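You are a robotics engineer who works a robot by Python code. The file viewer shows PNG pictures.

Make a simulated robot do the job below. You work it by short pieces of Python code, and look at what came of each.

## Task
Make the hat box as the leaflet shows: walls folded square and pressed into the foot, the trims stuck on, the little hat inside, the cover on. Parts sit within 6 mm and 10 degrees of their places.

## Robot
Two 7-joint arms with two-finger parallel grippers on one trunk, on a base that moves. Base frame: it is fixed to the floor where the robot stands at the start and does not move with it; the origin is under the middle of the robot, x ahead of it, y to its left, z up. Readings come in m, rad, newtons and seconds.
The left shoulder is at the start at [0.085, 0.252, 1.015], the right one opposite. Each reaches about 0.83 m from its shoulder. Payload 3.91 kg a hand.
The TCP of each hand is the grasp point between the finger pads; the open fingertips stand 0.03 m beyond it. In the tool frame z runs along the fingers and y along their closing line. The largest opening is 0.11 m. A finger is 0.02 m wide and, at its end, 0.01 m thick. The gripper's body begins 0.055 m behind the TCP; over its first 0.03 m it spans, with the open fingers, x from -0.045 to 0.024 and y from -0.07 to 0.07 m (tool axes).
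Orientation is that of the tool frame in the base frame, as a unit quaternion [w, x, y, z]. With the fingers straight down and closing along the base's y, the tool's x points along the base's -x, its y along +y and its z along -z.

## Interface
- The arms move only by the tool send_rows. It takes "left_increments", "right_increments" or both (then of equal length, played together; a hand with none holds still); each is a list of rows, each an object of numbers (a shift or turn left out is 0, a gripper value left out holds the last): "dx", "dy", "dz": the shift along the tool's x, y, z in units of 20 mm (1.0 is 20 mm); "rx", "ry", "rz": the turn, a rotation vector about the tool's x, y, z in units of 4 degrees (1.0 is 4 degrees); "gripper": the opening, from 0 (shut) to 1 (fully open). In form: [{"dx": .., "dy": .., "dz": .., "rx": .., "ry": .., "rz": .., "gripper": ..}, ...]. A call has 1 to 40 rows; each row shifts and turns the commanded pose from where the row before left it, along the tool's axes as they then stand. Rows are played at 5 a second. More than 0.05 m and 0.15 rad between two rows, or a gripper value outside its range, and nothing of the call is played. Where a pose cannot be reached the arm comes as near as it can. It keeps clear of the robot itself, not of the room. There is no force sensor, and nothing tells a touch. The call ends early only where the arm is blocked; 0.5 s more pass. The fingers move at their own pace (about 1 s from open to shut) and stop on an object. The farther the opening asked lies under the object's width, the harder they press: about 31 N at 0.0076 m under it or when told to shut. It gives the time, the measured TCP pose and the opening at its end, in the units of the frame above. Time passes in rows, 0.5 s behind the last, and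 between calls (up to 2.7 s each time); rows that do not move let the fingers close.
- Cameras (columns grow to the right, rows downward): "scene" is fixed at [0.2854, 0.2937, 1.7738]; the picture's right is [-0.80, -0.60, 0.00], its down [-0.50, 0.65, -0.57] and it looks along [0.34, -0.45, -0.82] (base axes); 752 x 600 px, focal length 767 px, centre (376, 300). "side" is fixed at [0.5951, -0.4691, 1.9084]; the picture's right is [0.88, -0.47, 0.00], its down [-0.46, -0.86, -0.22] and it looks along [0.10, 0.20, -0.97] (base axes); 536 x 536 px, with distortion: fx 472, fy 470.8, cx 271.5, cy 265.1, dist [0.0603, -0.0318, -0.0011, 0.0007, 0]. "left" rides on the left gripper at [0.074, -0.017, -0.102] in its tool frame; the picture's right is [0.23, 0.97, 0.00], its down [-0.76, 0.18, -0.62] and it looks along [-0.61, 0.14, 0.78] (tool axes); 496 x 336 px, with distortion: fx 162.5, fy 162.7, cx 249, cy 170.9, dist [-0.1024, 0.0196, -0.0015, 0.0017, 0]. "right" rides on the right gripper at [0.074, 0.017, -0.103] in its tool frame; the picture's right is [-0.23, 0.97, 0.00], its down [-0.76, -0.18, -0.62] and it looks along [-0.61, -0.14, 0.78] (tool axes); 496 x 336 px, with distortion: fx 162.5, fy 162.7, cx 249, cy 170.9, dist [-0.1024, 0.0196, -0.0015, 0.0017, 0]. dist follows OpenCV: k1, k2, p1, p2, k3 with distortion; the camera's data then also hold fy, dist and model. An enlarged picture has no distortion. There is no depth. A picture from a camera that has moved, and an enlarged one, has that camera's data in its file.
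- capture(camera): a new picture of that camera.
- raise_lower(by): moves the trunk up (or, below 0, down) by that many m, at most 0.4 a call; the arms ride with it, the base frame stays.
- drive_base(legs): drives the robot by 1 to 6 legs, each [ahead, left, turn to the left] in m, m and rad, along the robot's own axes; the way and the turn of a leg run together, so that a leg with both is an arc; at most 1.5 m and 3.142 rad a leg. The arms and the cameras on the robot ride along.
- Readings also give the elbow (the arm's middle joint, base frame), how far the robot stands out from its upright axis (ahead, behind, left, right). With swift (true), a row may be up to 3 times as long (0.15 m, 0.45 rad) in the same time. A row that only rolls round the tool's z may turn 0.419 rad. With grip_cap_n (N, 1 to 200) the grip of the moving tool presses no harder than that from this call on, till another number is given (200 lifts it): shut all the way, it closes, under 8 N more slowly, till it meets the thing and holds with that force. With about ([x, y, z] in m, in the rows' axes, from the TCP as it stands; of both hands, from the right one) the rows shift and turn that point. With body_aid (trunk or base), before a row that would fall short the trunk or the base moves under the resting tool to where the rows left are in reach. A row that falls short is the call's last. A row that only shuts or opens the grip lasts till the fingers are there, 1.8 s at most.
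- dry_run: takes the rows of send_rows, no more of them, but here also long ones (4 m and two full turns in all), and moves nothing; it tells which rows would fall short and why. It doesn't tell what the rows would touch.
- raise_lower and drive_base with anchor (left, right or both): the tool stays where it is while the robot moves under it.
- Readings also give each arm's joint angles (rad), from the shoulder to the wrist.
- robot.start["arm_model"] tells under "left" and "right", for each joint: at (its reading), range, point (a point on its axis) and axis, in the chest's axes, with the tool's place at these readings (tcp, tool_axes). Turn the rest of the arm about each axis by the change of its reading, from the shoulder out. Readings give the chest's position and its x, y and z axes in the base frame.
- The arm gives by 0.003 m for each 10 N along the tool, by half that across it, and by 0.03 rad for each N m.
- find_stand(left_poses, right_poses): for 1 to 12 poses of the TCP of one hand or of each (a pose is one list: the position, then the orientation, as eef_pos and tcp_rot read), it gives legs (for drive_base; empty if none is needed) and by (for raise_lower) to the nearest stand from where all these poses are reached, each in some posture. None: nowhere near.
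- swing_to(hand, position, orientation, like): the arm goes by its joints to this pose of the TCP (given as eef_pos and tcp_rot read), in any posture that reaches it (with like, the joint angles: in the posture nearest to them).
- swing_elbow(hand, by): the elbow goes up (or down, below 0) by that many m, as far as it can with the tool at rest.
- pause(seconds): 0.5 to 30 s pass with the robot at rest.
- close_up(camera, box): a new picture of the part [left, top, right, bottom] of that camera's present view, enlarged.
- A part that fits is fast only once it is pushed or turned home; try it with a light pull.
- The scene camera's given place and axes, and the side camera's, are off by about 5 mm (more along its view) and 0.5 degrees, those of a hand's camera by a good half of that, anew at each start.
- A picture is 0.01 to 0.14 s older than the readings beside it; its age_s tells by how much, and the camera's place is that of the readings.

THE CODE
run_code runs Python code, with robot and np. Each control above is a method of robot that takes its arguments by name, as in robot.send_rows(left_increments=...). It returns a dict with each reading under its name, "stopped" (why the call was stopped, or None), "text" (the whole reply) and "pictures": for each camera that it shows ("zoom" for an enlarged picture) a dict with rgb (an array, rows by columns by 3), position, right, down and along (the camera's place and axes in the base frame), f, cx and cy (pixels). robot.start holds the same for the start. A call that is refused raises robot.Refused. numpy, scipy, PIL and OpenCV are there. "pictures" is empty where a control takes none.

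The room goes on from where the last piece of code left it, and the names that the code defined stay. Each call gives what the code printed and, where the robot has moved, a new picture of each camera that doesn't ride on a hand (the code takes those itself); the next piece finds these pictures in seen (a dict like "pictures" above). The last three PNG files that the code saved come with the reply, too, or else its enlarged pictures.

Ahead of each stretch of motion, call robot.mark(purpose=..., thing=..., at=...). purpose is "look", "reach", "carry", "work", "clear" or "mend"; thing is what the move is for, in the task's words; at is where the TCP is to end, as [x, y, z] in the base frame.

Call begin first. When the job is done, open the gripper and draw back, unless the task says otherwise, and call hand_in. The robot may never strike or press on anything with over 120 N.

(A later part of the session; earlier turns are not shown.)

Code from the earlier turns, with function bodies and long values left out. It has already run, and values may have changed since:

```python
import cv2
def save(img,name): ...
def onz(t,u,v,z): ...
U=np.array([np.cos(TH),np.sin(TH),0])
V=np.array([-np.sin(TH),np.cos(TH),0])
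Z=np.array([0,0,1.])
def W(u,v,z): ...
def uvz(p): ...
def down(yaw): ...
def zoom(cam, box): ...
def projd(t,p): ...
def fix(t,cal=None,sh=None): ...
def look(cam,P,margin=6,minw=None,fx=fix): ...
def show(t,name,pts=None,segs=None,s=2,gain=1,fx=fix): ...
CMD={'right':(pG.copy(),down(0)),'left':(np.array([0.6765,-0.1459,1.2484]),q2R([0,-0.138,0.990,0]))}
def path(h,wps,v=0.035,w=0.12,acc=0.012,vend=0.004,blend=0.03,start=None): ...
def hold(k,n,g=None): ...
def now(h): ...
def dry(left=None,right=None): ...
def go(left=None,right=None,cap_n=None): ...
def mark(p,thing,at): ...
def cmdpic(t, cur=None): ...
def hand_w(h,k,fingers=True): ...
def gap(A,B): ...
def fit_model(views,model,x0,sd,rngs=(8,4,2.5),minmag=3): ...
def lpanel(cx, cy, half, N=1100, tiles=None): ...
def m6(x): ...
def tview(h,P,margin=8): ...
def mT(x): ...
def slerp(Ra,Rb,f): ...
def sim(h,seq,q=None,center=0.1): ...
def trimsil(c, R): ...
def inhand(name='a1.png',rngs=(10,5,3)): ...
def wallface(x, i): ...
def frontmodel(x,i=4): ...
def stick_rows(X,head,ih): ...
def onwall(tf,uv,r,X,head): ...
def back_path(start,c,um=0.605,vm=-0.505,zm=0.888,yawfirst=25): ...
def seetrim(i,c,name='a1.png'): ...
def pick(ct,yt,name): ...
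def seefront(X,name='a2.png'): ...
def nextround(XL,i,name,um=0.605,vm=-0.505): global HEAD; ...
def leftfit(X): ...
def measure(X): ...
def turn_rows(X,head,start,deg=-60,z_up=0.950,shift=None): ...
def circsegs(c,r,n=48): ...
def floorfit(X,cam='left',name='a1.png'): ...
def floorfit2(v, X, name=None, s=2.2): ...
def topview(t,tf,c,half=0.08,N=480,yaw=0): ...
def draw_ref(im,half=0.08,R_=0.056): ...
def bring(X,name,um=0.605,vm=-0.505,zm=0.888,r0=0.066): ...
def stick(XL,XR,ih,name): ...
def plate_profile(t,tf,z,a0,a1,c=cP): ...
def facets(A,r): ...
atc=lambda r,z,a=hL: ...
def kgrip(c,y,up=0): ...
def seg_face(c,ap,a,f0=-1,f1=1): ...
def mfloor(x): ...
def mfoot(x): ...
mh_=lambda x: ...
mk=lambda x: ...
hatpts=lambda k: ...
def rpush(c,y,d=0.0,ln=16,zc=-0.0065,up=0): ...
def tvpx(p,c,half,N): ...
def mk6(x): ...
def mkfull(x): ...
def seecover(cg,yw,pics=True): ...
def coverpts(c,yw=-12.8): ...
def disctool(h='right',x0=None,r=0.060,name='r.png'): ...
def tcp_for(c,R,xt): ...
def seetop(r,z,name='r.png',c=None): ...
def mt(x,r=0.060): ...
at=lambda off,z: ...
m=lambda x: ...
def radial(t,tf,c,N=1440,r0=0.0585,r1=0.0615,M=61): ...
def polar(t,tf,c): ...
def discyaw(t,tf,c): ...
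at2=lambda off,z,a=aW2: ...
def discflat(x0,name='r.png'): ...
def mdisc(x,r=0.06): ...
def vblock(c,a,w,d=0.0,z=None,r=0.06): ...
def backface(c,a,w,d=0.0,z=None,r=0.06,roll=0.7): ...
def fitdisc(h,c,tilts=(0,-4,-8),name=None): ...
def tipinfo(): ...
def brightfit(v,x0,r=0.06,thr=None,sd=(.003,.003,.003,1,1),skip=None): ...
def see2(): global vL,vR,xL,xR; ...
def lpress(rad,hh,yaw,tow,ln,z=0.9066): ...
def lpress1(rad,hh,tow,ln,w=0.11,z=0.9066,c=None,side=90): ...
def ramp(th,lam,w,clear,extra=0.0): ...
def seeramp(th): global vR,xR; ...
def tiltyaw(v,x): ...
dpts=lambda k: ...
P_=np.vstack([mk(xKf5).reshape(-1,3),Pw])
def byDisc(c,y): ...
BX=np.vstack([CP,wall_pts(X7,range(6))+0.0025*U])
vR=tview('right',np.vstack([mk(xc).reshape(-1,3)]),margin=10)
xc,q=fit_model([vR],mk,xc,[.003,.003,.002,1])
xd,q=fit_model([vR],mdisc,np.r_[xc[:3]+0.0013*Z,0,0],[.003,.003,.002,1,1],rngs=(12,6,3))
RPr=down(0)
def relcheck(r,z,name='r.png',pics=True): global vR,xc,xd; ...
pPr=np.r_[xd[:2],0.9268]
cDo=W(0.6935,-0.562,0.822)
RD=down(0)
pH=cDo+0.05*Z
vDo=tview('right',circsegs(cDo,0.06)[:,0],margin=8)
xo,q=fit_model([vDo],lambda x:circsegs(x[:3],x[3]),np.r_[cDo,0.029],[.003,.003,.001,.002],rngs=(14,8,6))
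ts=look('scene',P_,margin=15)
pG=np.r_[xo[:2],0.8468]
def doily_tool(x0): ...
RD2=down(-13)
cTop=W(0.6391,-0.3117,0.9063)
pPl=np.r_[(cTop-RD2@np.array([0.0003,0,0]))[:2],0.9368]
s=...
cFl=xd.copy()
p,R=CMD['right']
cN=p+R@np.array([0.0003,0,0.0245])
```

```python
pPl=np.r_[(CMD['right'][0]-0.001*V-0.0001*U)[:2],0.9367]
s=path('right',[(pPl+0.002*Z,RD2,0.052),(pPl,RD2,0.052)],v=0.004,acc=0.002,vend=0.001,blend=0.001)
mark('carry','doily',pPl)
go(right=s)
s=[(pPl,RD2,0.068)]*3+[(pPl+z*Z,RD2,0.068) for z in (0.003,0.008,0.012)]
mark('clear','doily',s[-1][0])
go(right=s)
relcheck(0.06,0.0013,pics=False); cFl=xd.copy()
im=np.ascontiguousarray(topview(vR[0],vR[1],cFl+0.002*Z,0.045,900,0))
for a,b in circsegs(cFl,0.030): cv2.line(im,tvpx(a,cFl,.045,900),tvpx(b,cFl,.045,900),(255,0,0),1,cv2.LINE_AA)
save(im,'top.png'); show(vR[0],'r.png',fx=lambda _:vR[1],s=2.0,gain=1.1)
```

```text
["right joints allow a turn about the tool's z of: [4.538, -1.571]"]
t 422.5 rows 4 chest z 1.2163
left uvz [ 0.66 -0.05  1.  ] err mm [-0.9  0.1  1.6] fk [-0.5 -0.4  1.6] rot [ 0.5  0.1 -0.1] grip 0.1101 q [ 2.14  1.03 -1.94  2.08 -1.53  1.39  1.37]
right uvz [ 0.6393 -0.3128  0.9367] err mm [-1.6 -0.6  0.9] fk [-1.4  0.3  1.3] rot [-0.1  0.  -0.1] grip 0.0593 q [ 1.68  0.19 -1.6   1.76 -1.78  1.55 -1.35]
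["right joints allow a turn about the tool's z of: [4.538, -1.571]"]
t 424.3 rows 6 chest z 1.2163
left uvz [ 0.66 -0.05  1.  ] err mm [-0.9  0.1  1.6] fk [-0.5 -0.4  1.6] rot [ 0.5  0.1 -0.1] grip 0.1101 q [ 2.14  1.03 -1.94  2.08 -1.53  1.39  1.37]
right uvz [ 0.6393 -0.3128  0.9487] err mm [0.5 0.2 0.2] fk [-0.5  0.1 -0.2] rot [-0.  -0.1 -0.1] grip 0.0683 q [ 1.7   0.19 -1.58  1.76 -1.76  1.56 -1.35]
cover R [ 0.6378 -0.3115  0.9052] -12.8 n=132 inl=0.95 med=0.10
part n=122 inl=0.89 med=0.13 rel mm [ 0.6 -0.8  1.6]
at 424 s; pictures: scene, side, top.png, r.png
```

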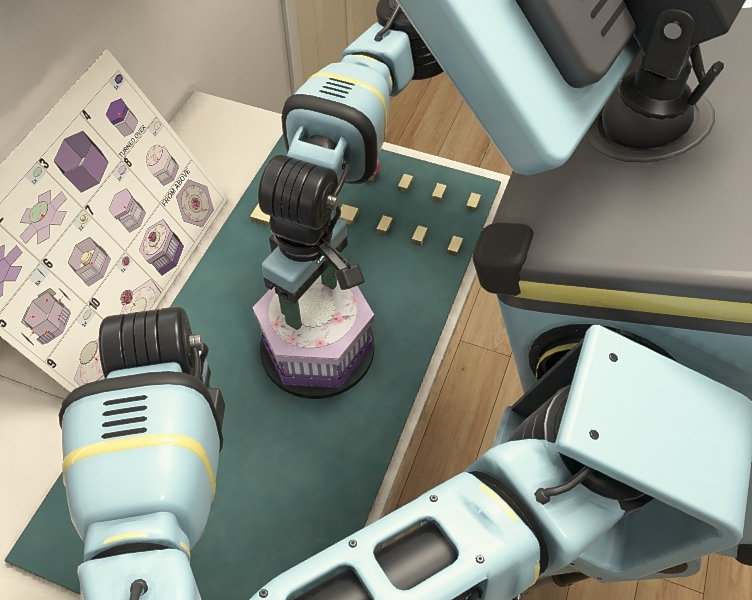

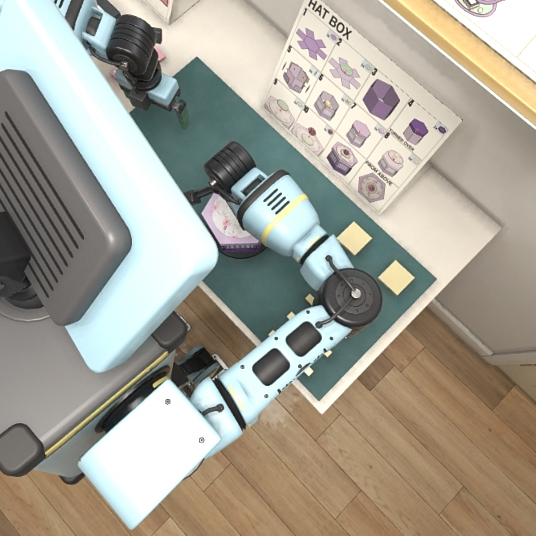

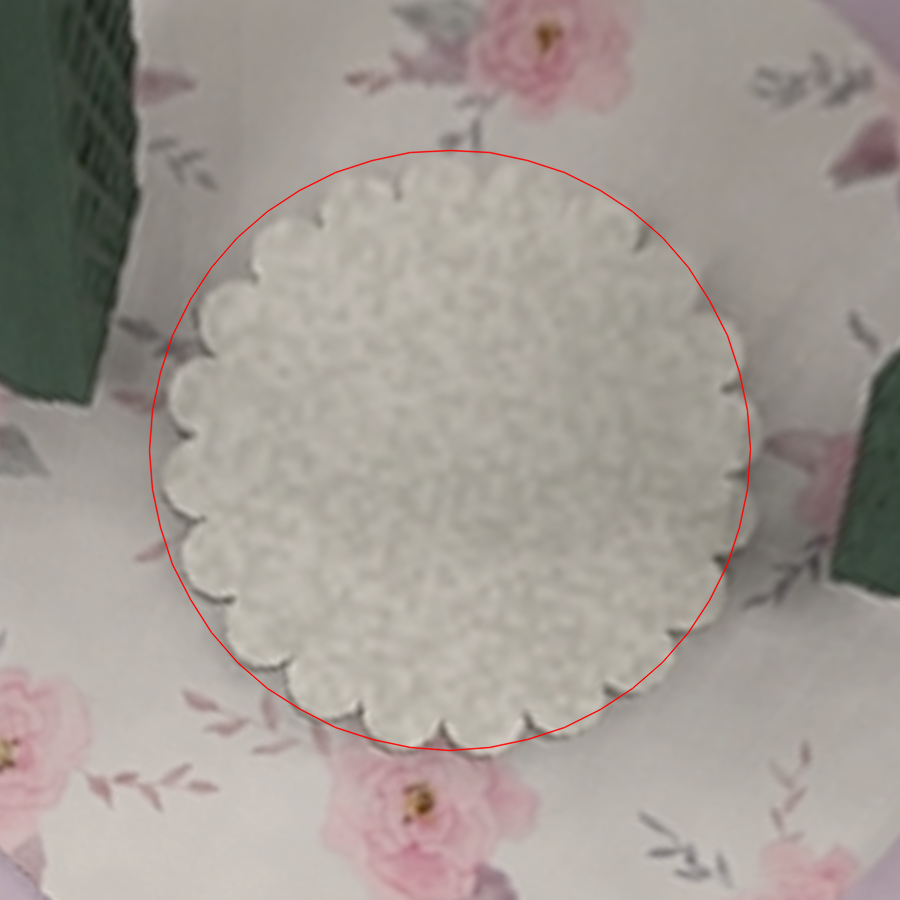

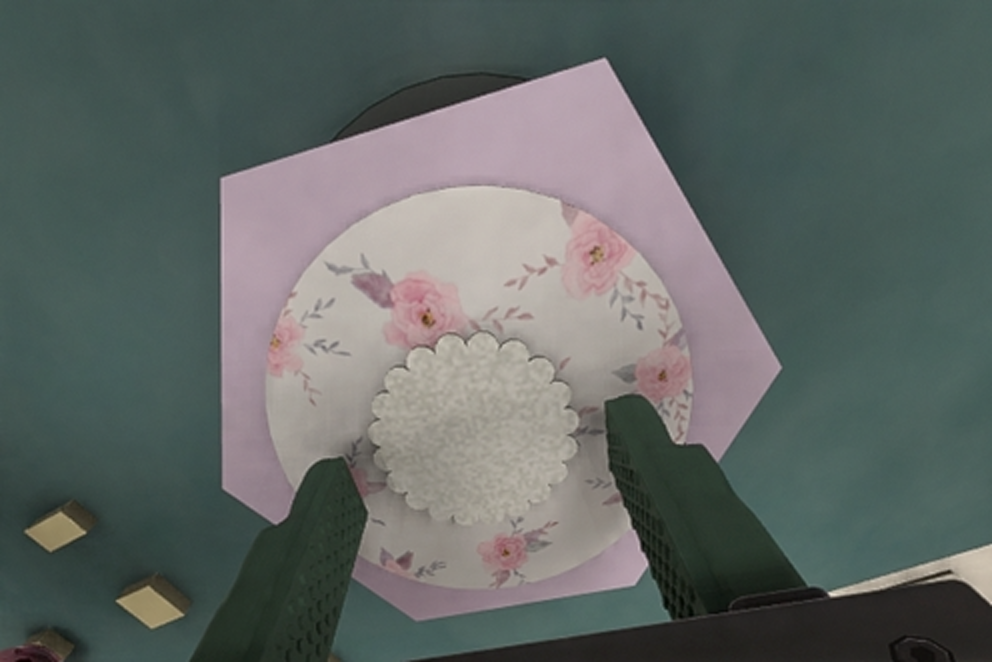

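```python
k0=now('right'); cDy=cFl-0.0007*U-0.0013*V
pPr=np.r_[cDy[:2],0.9295]
s=[(k0[0],RD2,0.02),(k0[0]-0.0005*Z,RD2,0.02)]+path('right',[(pPr+0.0105*Z,RD2,0.02),(pPr,RD2,0.02)],v=0.005,acc=0.002,vend=0.001,blend=0.0,start=(k0[0]-0.0005*Z,RD2,0.02)); s+=hold(s[-1],3)
mark('work','doily',pPr)
go(right=s,cap_n=200)
cRo=W(0.6945,-0.662,0.832); RRo=down(-13); pH=np.r_[cRo[:2],0.888]
s=path('right',[(pPr+0.048*Z,RD2,0.02),(W(0.675,-0.50,0.968),RRo,0.05),(pH+0.035*Z+0.008*V,RRo,0.064),(pH,RRo,0.064)],v=0.04,acc=0.009,vend=0.003,blend=0.025)
print([gap(hand_w('right',x),BX) for x in s]); dry(right=s)
mark('reach','rose',pH)
go(right=s)
vRo=tview('right',circsegs(cRo,0.05)[:,0],margin=8)
show(vRo[0],'r.png',segs=list(circsegs(cRo,0.021)),fx=lambda _:vRo[1],s=2.2,gain=1.5)
tsRo=look('scene',circsegs(cRo,0.04)[:,0],margin=5); show(tsRo,'sc2.png',s=1.2,gain=1.3)
ts=look('scene',P_,margin=15); show(ts,'sc.png',s=1.2,gain=1.0)
```

```text
["right joints allow a turn about the tool's z of: [4.538, -1.571]"]
t 427.3 rows 12 chest z 1.2157
left uvz [ 0.66 -0.05  1.  ] err mm [-1.8 -0.1  0.9] fk [-0.8 -0.2  1.1] rot [ 0.5  0.1 -0.1] grip 0.1101 q [ 2.14  1.03 -1.94  2.08 -1.53  1.39  1.37]
right uvz [ 0.6377 -0.3136  0.9295] err mm [ 0.6 -0.1  8.6] fk [-0.3  1.1  8.5] rot [ 0.1 -0.3  0. ] grip 0.0198 q [ 1.68  0.2  -1.6   1.77 -1.78  1.55 -1.34]
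[1, 11, 28, 40, 40, 38, 42, 67, 99, 129, 158, 185, 204, 214, 215, 215, 216]
every row is in reach
["right joints allow a turn about the tool's z of: [5.061, -0.873]"]
t 431.2 rows 17 chest z 1.216
left uvz [ 0.66 -0.05  1.  ] err mm [-0.7 -0.2  1.2] fk [ 0.7 -1.   2. ] rot [ 0.5  0.1 -0.1] grip 0.1101 q [ 2.14  1.03 -1.94  2.08 -1.53  1.39  1.37]
right uvz [ 0.6945 -0.662   0.888 ] err mm [-1.4  0.6 -0.6] fk [-0.8 -0.6 -0.2] rot [ 0.1 -0.4  0.2] grip 0.0635 q [ 1.58  1.05 -1.58  1.83 -1.79  1.35 -2.11]
at 431 s; pictures: scene, side, r.png, sc2.png, sc.png
```

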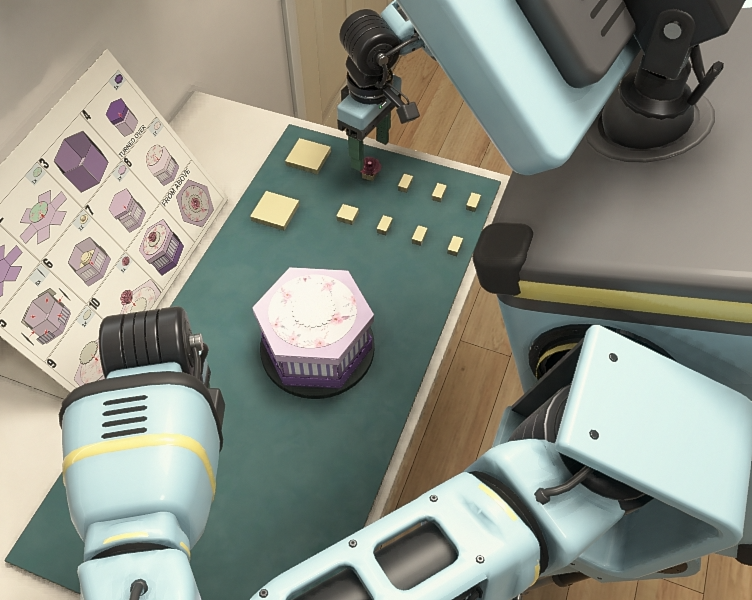

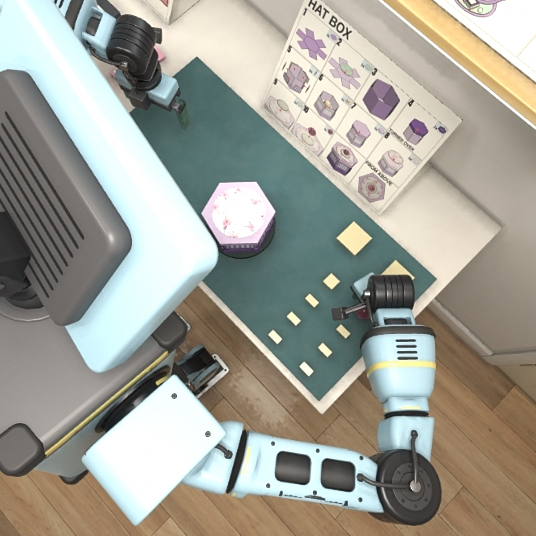

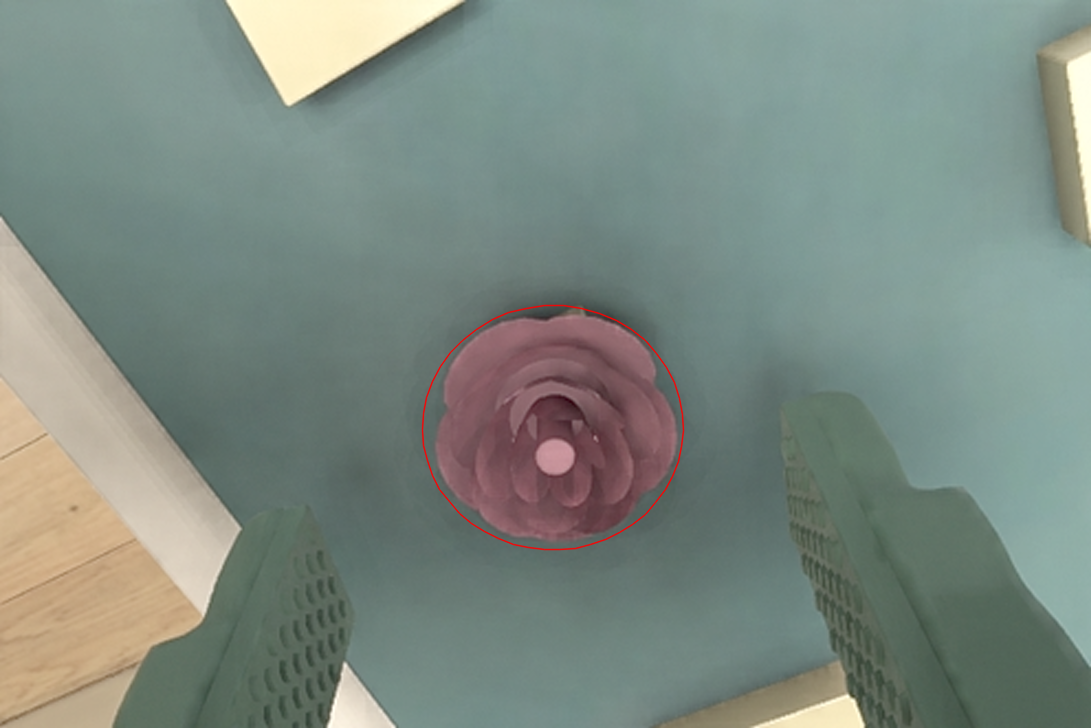

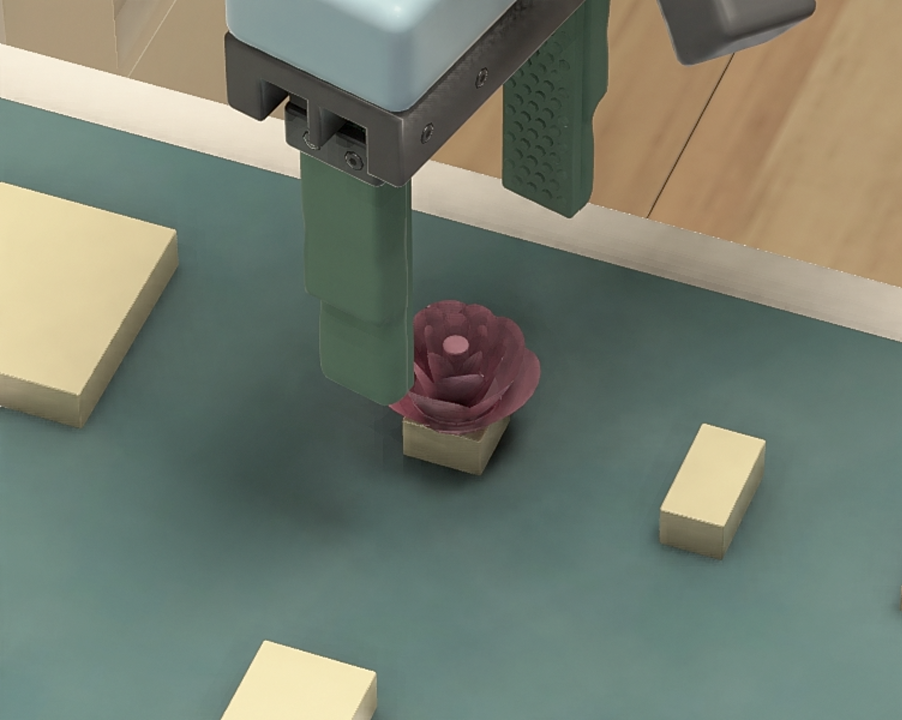

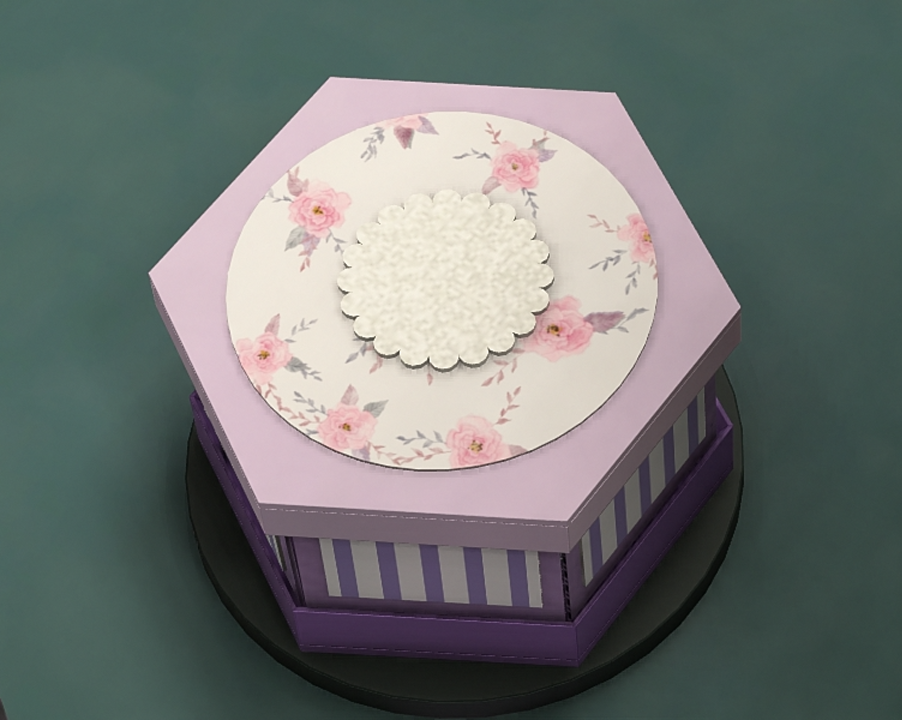

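```python
def bud(t,tf,guess,rad=14):
    uv=projd(tf,np.array([guess]))[0]; g=np.asarray(t['rgb']).astype(np.float32).sum(2); x,y=int(uv[0]),int(uv[1]); r=int(rad*1.8)
    sub=cv2.GaussianBlur(g,(0,0),2)[y-r:y+r,x-r:x+r]; m=(sub>sub.max()-0.3*(sub.max()-np.median(sub))).astype(np.uint8)
    n,lab,st,cen=cv2.connectedComponentsWithStats(m); i=1+int(np.argmin(np.linalg.norm(cen[1:]-r,axis=1)))
    return cen[i]+[x-r,y-r],st[i,4]
def ray(tf,uv):
    d=(uv[0]-tf['cx'])/tf['f']*tf['right']+(uv[1]-tf['cy'])/tf['f']*tf['down']+tf['along']; return tf['position'],d/np.linalg.norm(d)
uv1=np.array([554.5,456.5])/2.2-.3; uv2=np.array([456,344])/1.2-.1
for z in (0.837,0.839,0.841): print(z,uvz(onz(vRo[1],*uv1,z)),uvz(onz(fix(tsRo),*uv2,z)))
cRo=onz(vRo[1],*uv1,0.8395); pG=np.r_[cRo[:2],0.8538]
s=path('right',[(pG+0.012*Z,RRo,0.056),(pG,RRo,0.052)],v=0.010,acc=0.004,vend=0.002,blend=0.003); s+=hold(s[-1],5,0.022)
mark('reach','rose',pG)
go(right=s,cap_n=22)
vRo=tview('right',circsegs(cRo,0.04)[:,0],margin=8); show(vRo[0],'r.png',pts={'c':np.r_[pG[:2],0.8395]},fx=lambda _:vRo[1],s=2.0,gain=1.6)
tsRo=look('scene',circsegs(cRo,0.04)[:,0],margin=5); show(tsRo,'sc2.png',s=1.2,gain=1.4)
```

```text
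Traceback (most recent call last):
  File "code225", line 9, in <module>
    for z in (0.837,0.839,0.841): print(z,uvz(onz(vRo[1],*uv1,z)),uvz(onz(fix(tsRo),*uv2,z)))
                                              ~~~^^^^^^^^^^^^^^^
  File "code3", line 30, in onz
    d=ray(t,u,v); p=np.array(t['position']); return p+d*(z-p[2])/d[2]
TypeError: ray() takes 2 positional arguments but 3 were given
at 431 s; pictures: none, as the robot has not moved
```

```python
def ray(t,u,v):
    x,y=(u-t['cx'])/t['f'],(v-t['cy'])/t.get('fy',t['f'])
    if t.get('dist') is not None: x,y=cv2.undistortPoints(np.array([[[x,y]]],float),np.eye(3),np.array(t['dist'],float))[0,0]
    d=x*np.array(t['right'])+y*np.array(t['down'])+np.array(t['along']); return d/np.linalg.norm(d)
for z in (0.837,0.839,0.841): print(z,uvz(onz(vRo[1],*uv1,z)),uvz(onz(fix(tsRo),*uv2,z)))
cRo=onz(vRo[1],*uv1,0.8395); pG=np.r_[cRo[:2],0.8538]
assert np.linalg.norm((cRo-CMD['right'][0])[:2])<0.006
s=path('right',[(pG+0.012*Z,RRo,0.056),(pG,RRo,0.052)],v=0.010,acc=0.004,vend=0.002,blend=0.003); s+=hold(s[-1],5,0.022)
mark('reach','rose',pG)
go(right=s,cap_n=22)
vRo=tview('right',circsegs(cRo,0.04)[:,0],margin=8); show(vRo[0],'r.png',pts={'c':np.r_[pG[:2],0.8395]},fx=lambda _:vRo[1],s=2.0,gain=1.6)
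tsRo=look('scene',circsegs(cRo,0.04)[:,0],margin=5); show(tsRo,'sc2.png',s=1.2,gain=1.4)
```

```text
0.837 [ 0.6955 -0.6622  0.837 ] [ 0.6947 -0.6636  0.837 ]
0.839 [ 0.6946 -0.6617  0.839 ] [ 0.694  -0.6618  0.839 ]
0.841 [ 0.6937 -0.6613  0.841 ] [ 0.6932 -0.6599  0.841 ]
["right joints allow a turn about the tool's z of: [5.236, -0.873]"]
t 434.1 rows 11 chest z 1.216
left uvz [ 0.66 -0.05  1.  ] err mm [-0.7 -0.2  1.1] fk [ 0.2 -1.1  1.2] rot [ 0.5  0.1 -0.1] grip 0.1101 q [ 2.14  1.03 -1.94  2.08 -1.53  1.39  1.37]
right uvz [ 0.6944 -0.6616  0.8538] err mm [-0.6  1.2 -1.2] fk [-0.8 -0.1 -0. ] rot [ 0.2 -0.2  0.2] grip 0.0358 q [ 1.52  1.02 -1.6   1.78 -1.84  1.28 -2.12]
at 434 s; pictures: scene, side, r.png, sc2.png
```

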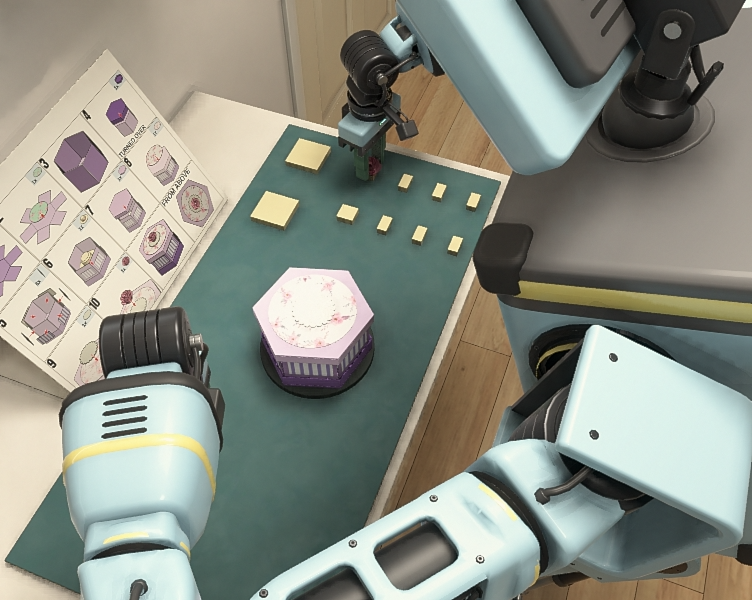

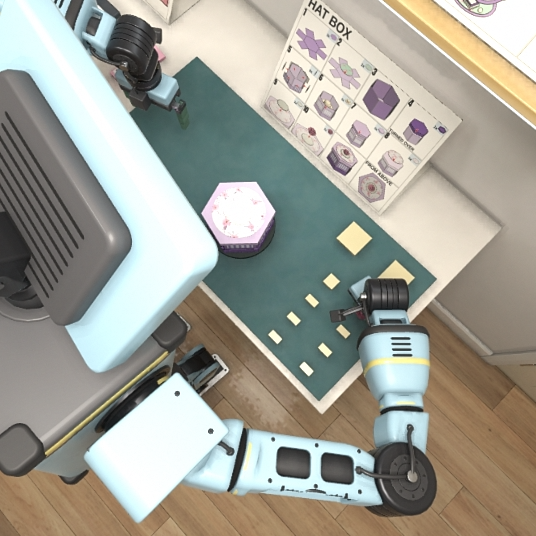

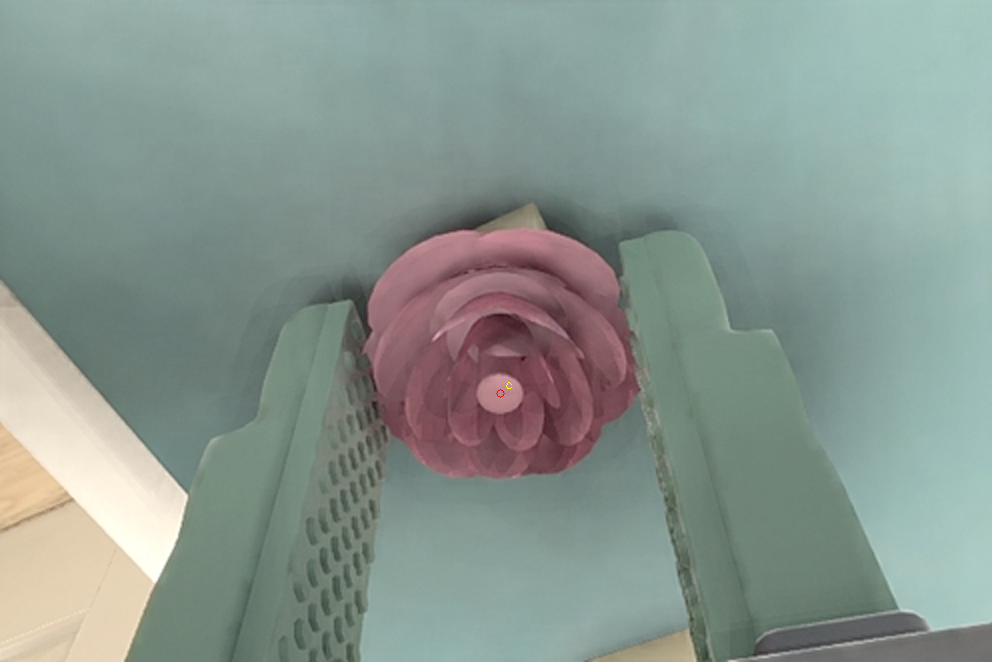

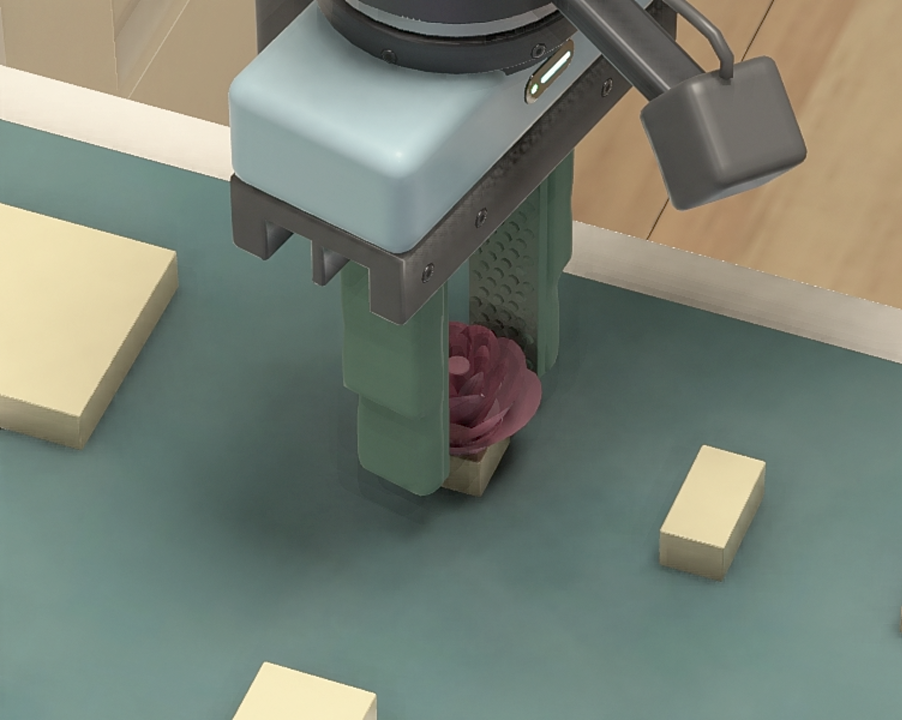

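```python
RRo2=down(-26); pPl=W(0.6386,-0.3128,0.9422)
s=path('right',[(pG+0.06*Z+0.005*V,RRo,0.022),(W(0.68,-0.50,0.968),down(-19)),(pPl+0.028*Z,RRo2),(pPl+0.008*Z,RRo2)],v=0.035,acc=0.008,vend=0.002,blend=0.028)
print(len(s),[gap(hand_w('right',x),BX) for x in s])
mark('carry','rose',s[-1][0])
go(right=s)
relcheck(0.06,0.0013,pics=False); cFl=xd.copy(); cDy=cFl-0.0007*U-0.0013*V
p,R=CMD['right']; print('rose over disc',(np.array([(p-cFl)@e for e in(U,V,Z)])*1000).round(1),'over doily',(np.array([(p-cDy)@e for e in(U,V)])*1000).round(1),'over cover',(np.array([(p-xc[:3])@e for e in(U,V)])*1000).round(1))
show(vR[0],'r.png',pts={'':p+R@np.array([0,0,0.0143])},segs=list(circsegs(cDy+0.002*Z,0.03)),fx=lambda _:vR[1],s=2.2,gain=1.1)
```

```text
18 [212, 211, 212, 212, 199, 175, 154, 131, 104, 73, 45, 34, 34, 34, 34, 30, 22, 15]
["right joints allow a turn about the tool's z of: [4.189, -1.92]"]
t 438.1 rows 18 chest z 1.2165
left uvz [ 0.66 -0.05  1.  ] err mm [-0.6 -0.2  1.1] fk [-0.1 -1.2  1.3] rot [ 0.5  0.1 -0.1] grip 0.1101 q [ 2.14  1.03 -1.94  2.08 -1.53  1.38  1.37]
right uvz [ 0.6386 -0.3128  0.9502] err mm [ 0.4 -0.7  0.9] fk [-0.2 -0.9  1.1] rot [0.3 0.1 0.2] grip 0.0358 q [ 1.68  0.2  -1.56  1.77 -1.77  1.58 -1.13]
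cover R [ 0.6389 -0.3106  0.9043] -13.2 n=121 inl=0.99 med=0.11
part n=115 inl=0.84 med=0.21 rel mm [ 0.6 -0.7  1.6]
rose over disc [-0.8 -1.5 44.3] over doily [-0.1 -0.2] over cover [-0.3 -2.2]
at 438 s; pictures: scene, side, r.png
```

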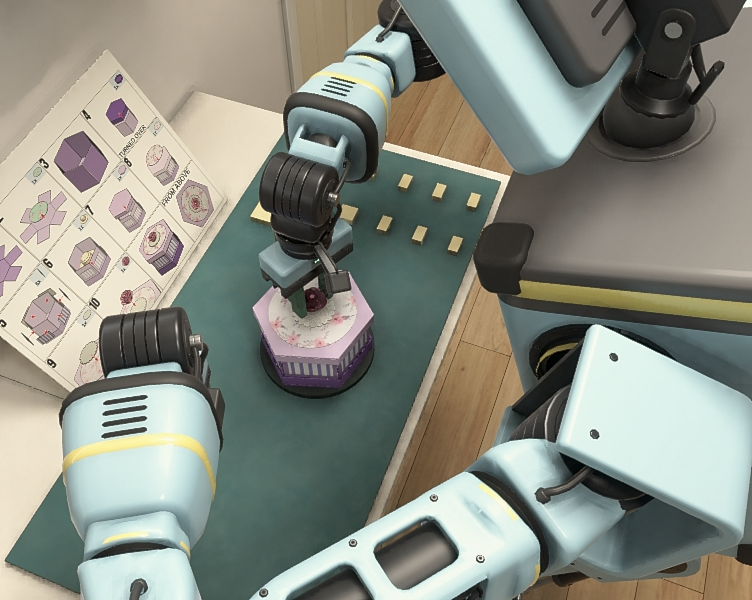

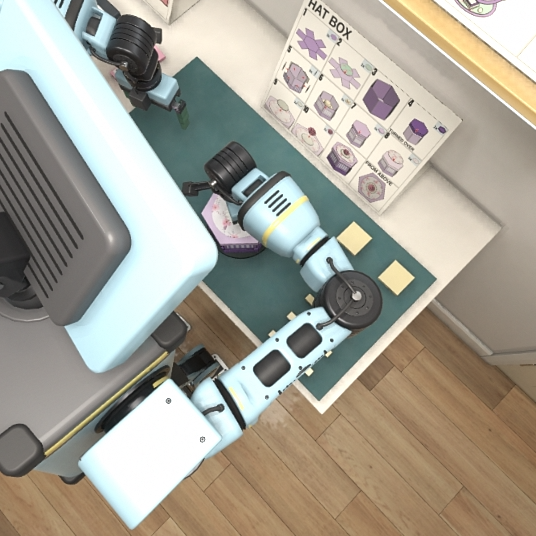

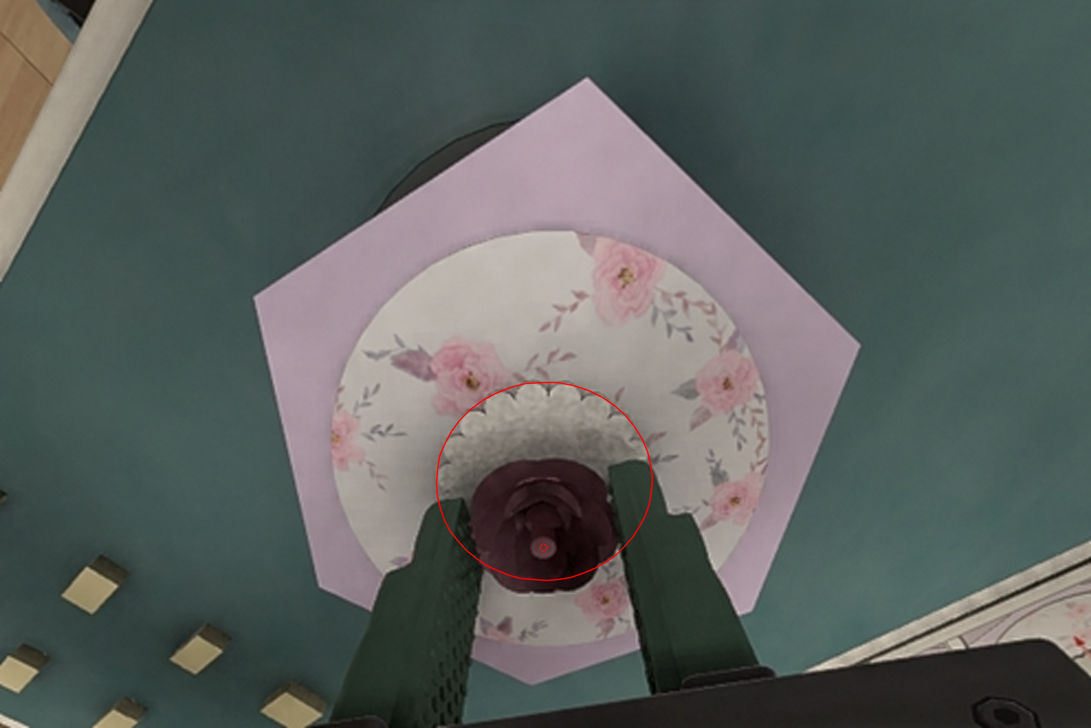

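```python
pC=np.r_[(CMD['right'][0]+0.0011*V+0.0002*U)[:2],0.9415]
s=path('right',[(pC+0.003*Z,RRo2,0.022),(pC,RRo2,0.022)],v=0.004,acc=0.002,vend=0.002,blend=0.001)
s+=[(pC-z*Z,RRo2,0.022) for z in (0.002,0.004,0.006,0.006,0.006,0.006)]
mark('work','rose',s[-1][0])
go(right=s)
relcheck(0.06,0.0013,pics=False)
p,R=CMD['right']
z4=look('right',circsegs(p-0.03*Z,0.035)[:,0],margin=4,fx=cmdpic); show(z4,'r.png',pts={'':p+R@np.array([0,0,0.0143])},fx=cmdpic,s=2,gain=1.5)
tsA=look('scene',P_,margin=15); show(tsA,'sc.png',s=1.3,gain=1.1); tdA=look('side',P_,margin=10)
```

```text
["right joints allow a turn about the tool's z of: [4.189, -1.92]"]
t 440.1 rows 10 chest z 1.2166
left uvz [ 0.66 -0.05  1.  ] err mm [-0.8 -1.4  0.2] fk [-1.2 -0.1  1.1] rot [ 0.5  0.1 -0.1] grip 0.1101 q [ 2.14  1.03 -1.94  2.08 -1.53  1.38  1.37]
right uvz [ 0.6388 -0.3117  0.9355] err mm [-0.8 -0.8  6.2] fk [-0.7  0.7  6.8] rot [ 0.4 -0.   0.4] grip 0.0358 q [ 1.66  0.2  -1.57  1.76 -1.79  1.57 -1.13]
cover R [ 0.639  -0.3109  0.8984] -13.2 n=127 inl=0.95 med=0.13
part n=115 inl=0.83 med=0.19 rel mm [ 0.6 -0.7  1.4]
at 440 s; pictures: scene, side, r.png, sc.png
```

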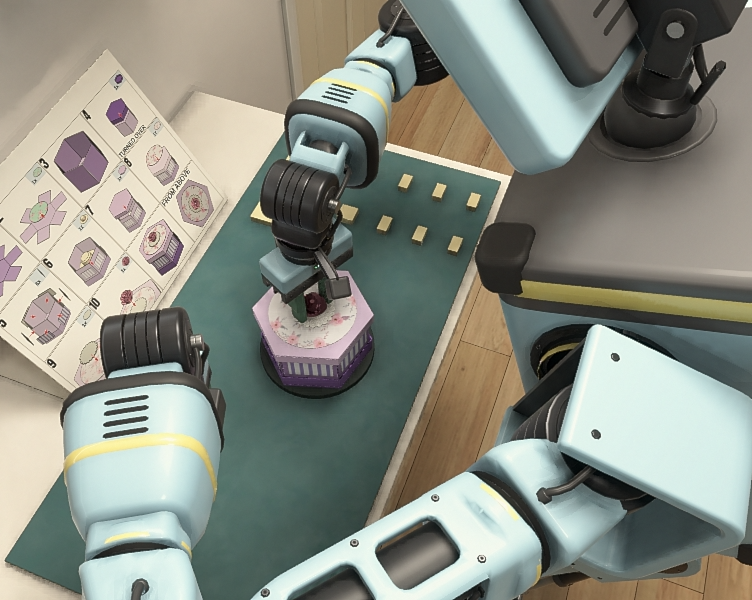

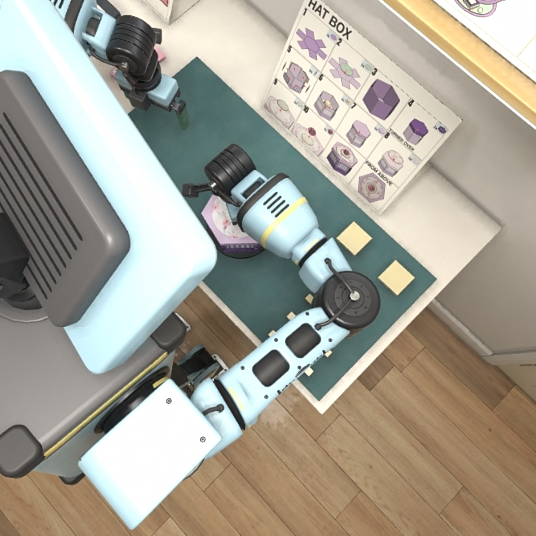

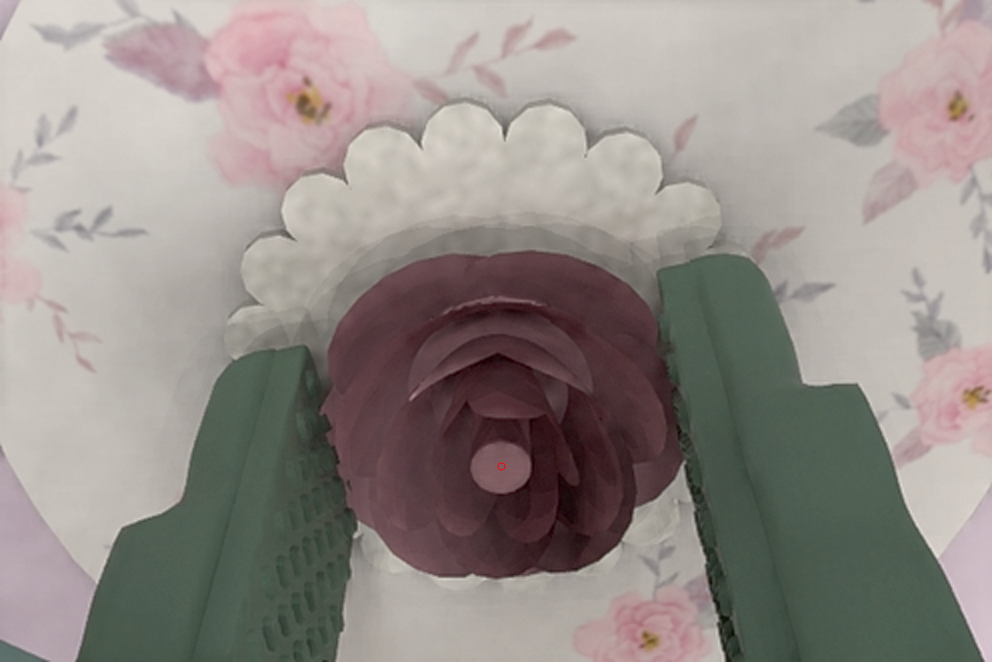

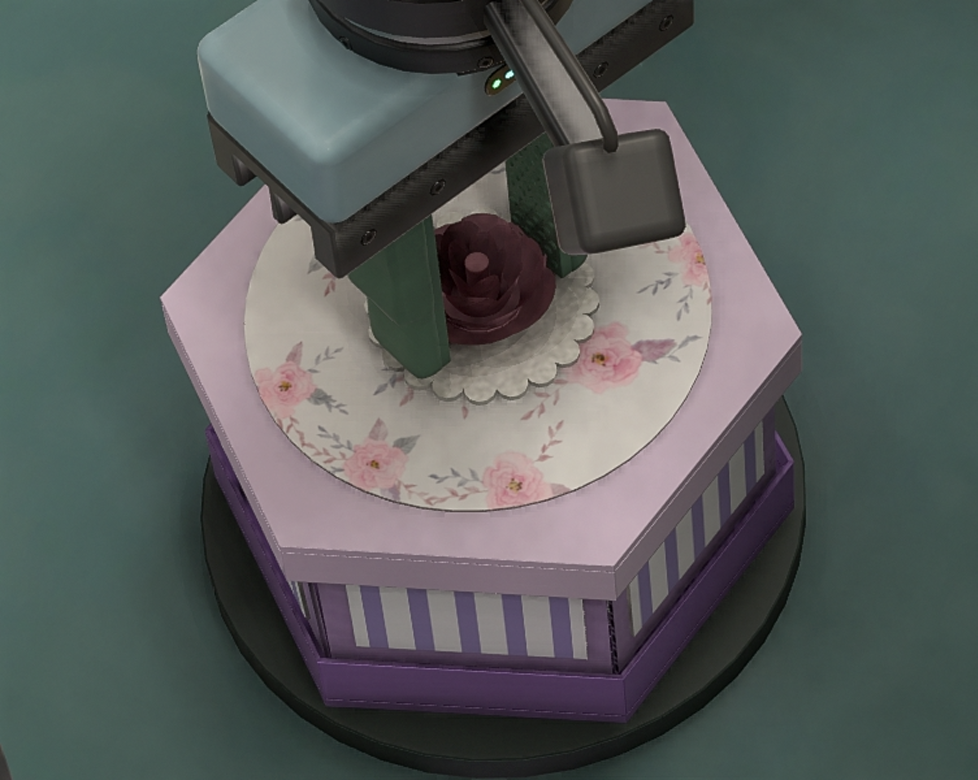

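```python
s=[(pC+z*Z,RRo2,0.022) for z in (-0.003,0.0,0.002,0.003)]
mark('work','rose',s[-1][0])
go(right=s)
relcheck(0.06,0.0013,pics=False)
p,R=CMD['right']
z5=look('right',circsegs(p-0.03*Z,0.035)[:,0],margin=4,fx=cmdpic); show(z5,'r.png',pts={'':p+R@np.array([0,0,0.0143])},fx=cmdpic,s=2,gain=1.5)
tsB=look('scene',P_,margin=15); show(tsB,'sc.png',s=1.3,gain=1.1)
A_,B_=np.asarray(tsA['rgb']).astype(np.float32).mean(2),np.asarray(tsB['rgb']).astype(np.float32).mean(2)
save(cv2.resize(np.clip(np.stack([A_,B_,B_],2)*1.2,0,255).astype(np.uint8),None,fx=1.5,fy=1.5,interpolation=cv2.INTER_CUBIC),'diff.png')
```

```text
["right joints allow a turn about the tool's z of: [4.189, -1.92]"]
t 441.3 rows 4 chest z 1.2161
left uvz [ 0.66 -0.05  1.  ] err mm [-0.2  0.6  2.1] fk [-0.   1.   1.6] rot [ 0.5  0.1 -0.1] grip 0.1101 q [ 2.14  1.03 -1.94  2.08 -1.53  1.39  1.37]
right uvz [ 0.6388 -0.3117  0.9445] err mm [-0.8 -0.3  0.4] fk [-0.2  0.8 -0.8] rot [0.3 0.2 0.3] grip 0.0358 q [ 1.67  0.2  -1.57  1.76 -1.78  1.57 -1.13]
cover R [ 0.6391 -0.3108  0.9071] -13.2 n=136 inl=0.97 med=0.13
part n=113 inl=0.83 med=0.22 rel mm [ 0.6 -0.7  1.5]
at 441 s; pictures: scene, side, r.png, sc.png, diff.png
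```

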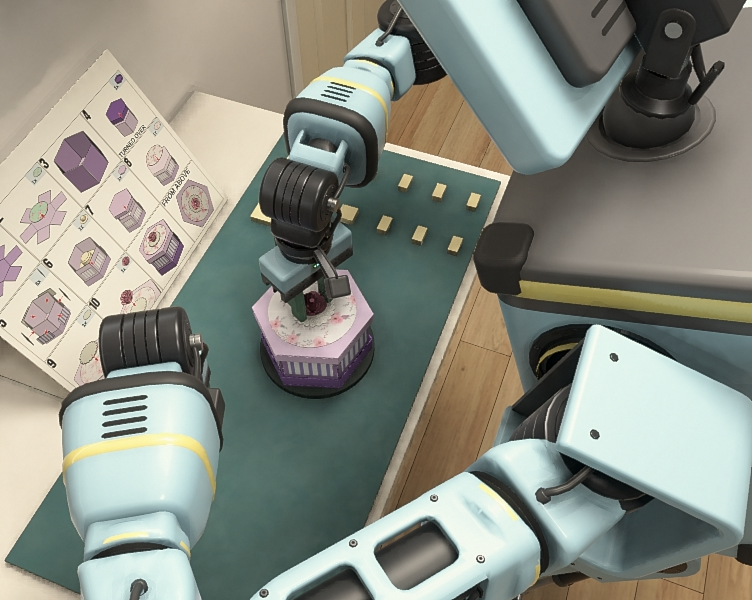

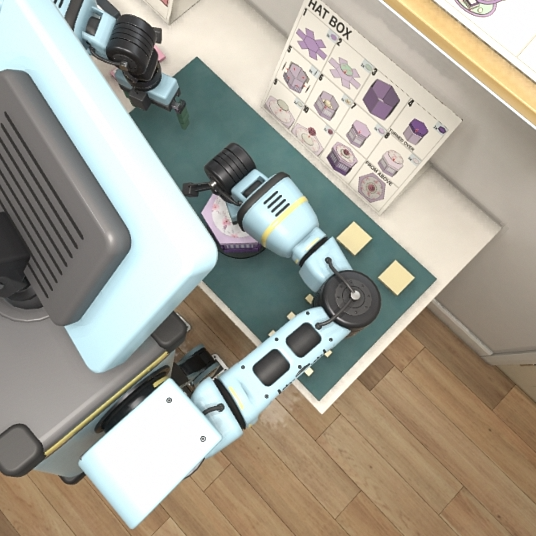

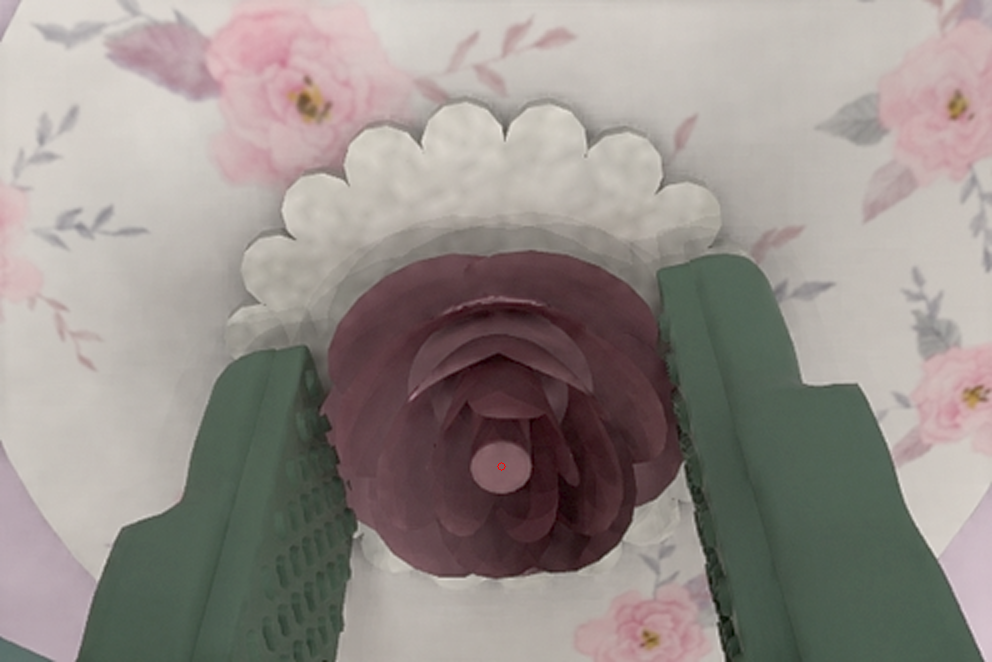

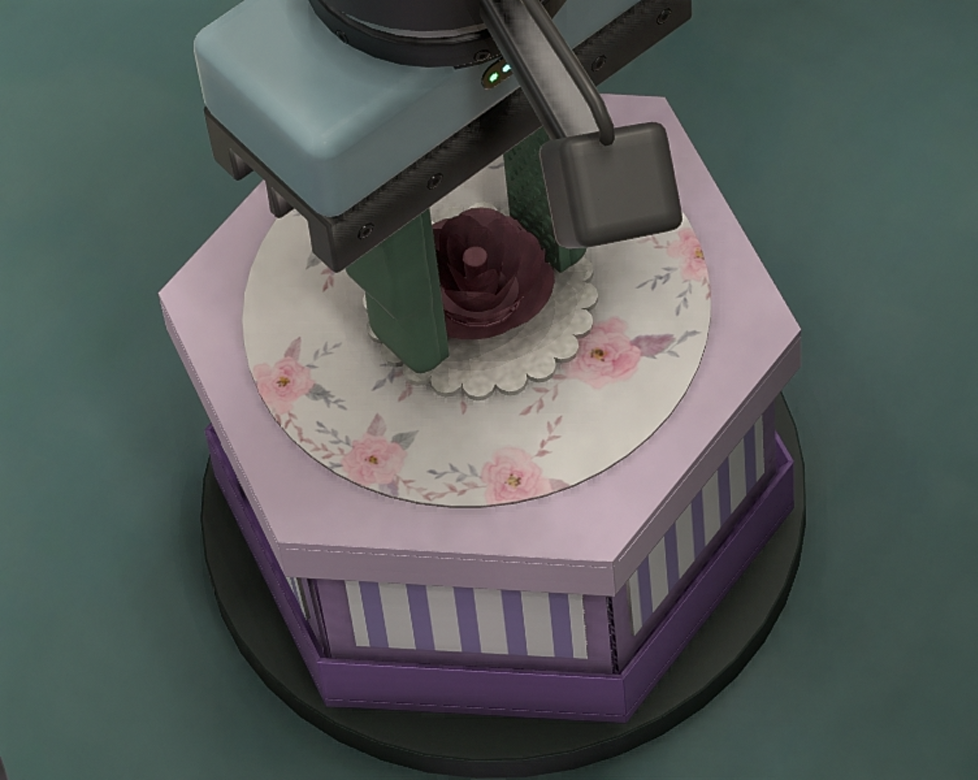

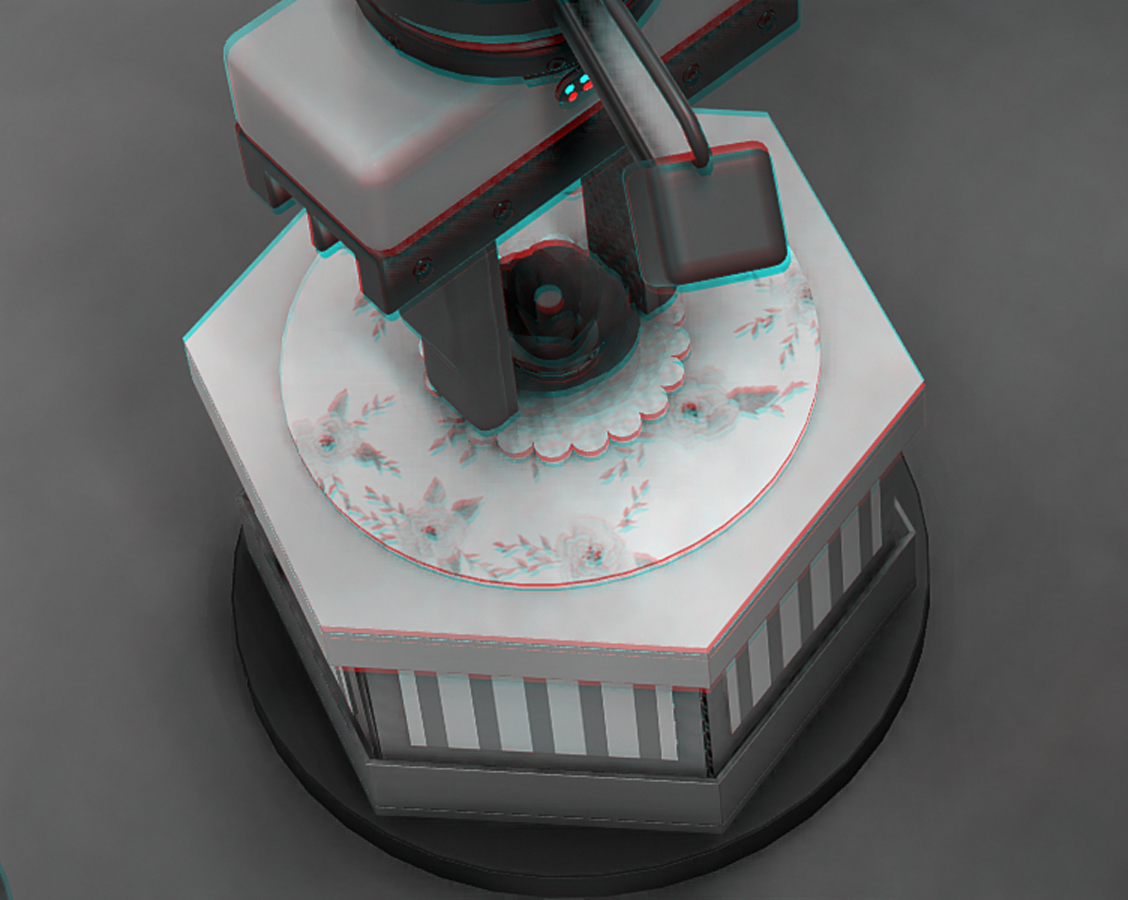

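```python
pC2=pC-0.0004*U+0.0002*V
s=[(pC2+z*Z,RRo2,0.022) for z in (0.001,-0.001,-0.0035,-0.006,-0.006,-0.003,-0.0005)]
mark('work','cover',pC2)
go(right=s)
relcheck(0.06,0.0013,pics=False)
z1=zoom('side',[375,85,465,175]); z2=zoom('scene',[60,55,185,155])
im=lpanel(1310,300,0.055,N=900,tiles=[z2]); im2=lpanel(1310,300,0.055,N=900,tiles=[z1])
save(np.hstack([np.asarray(im),np.asarray(im2)]),'step4.png')
z3=zoom('side',[255,0,470,215]); save(cv2.resize(np.asarray(z3['rgb']),None,fx=2.2,fy=2.2,interpolation=cv2.INTER_CUBIC),'leaf.png')
```

```text
["right joints allow a turn about the tool's z of: [4.189, -1.92]"]
t 443.1 rows 7 chest z 1.216
left uvz [ 0.66 -0.05  1.  ] err mm [-0.3  0.5  1.7] fk [-0.3  0.7  0.7] rot [ 0.5  0.1 -0.1] grip 0.1101 q [ 2.14  1.03 -1.94  2.08 -1.53  1.38  1.37]
right uvz [ 0.6384 -0.3115  0.941 ] err mm [-0.5 -1.5  0.7] fk [-0.2  0.6  1.2] rot [0.4 0.1 0.3] grip 0.0358 q [ 1.67  0.2  -1.57  1.77 -1.79  1.57 -1.13]
cover R [ 0.6388 -0.3106  0.9037] -13.2 n=129 inl=0.95 med=0.12
part n=116 inl=0.84 med=0.21 rel mm [ 0.6 -0.7  1.5]
at 443 s; pictures: scene, side, step4.png, leaf.png
```

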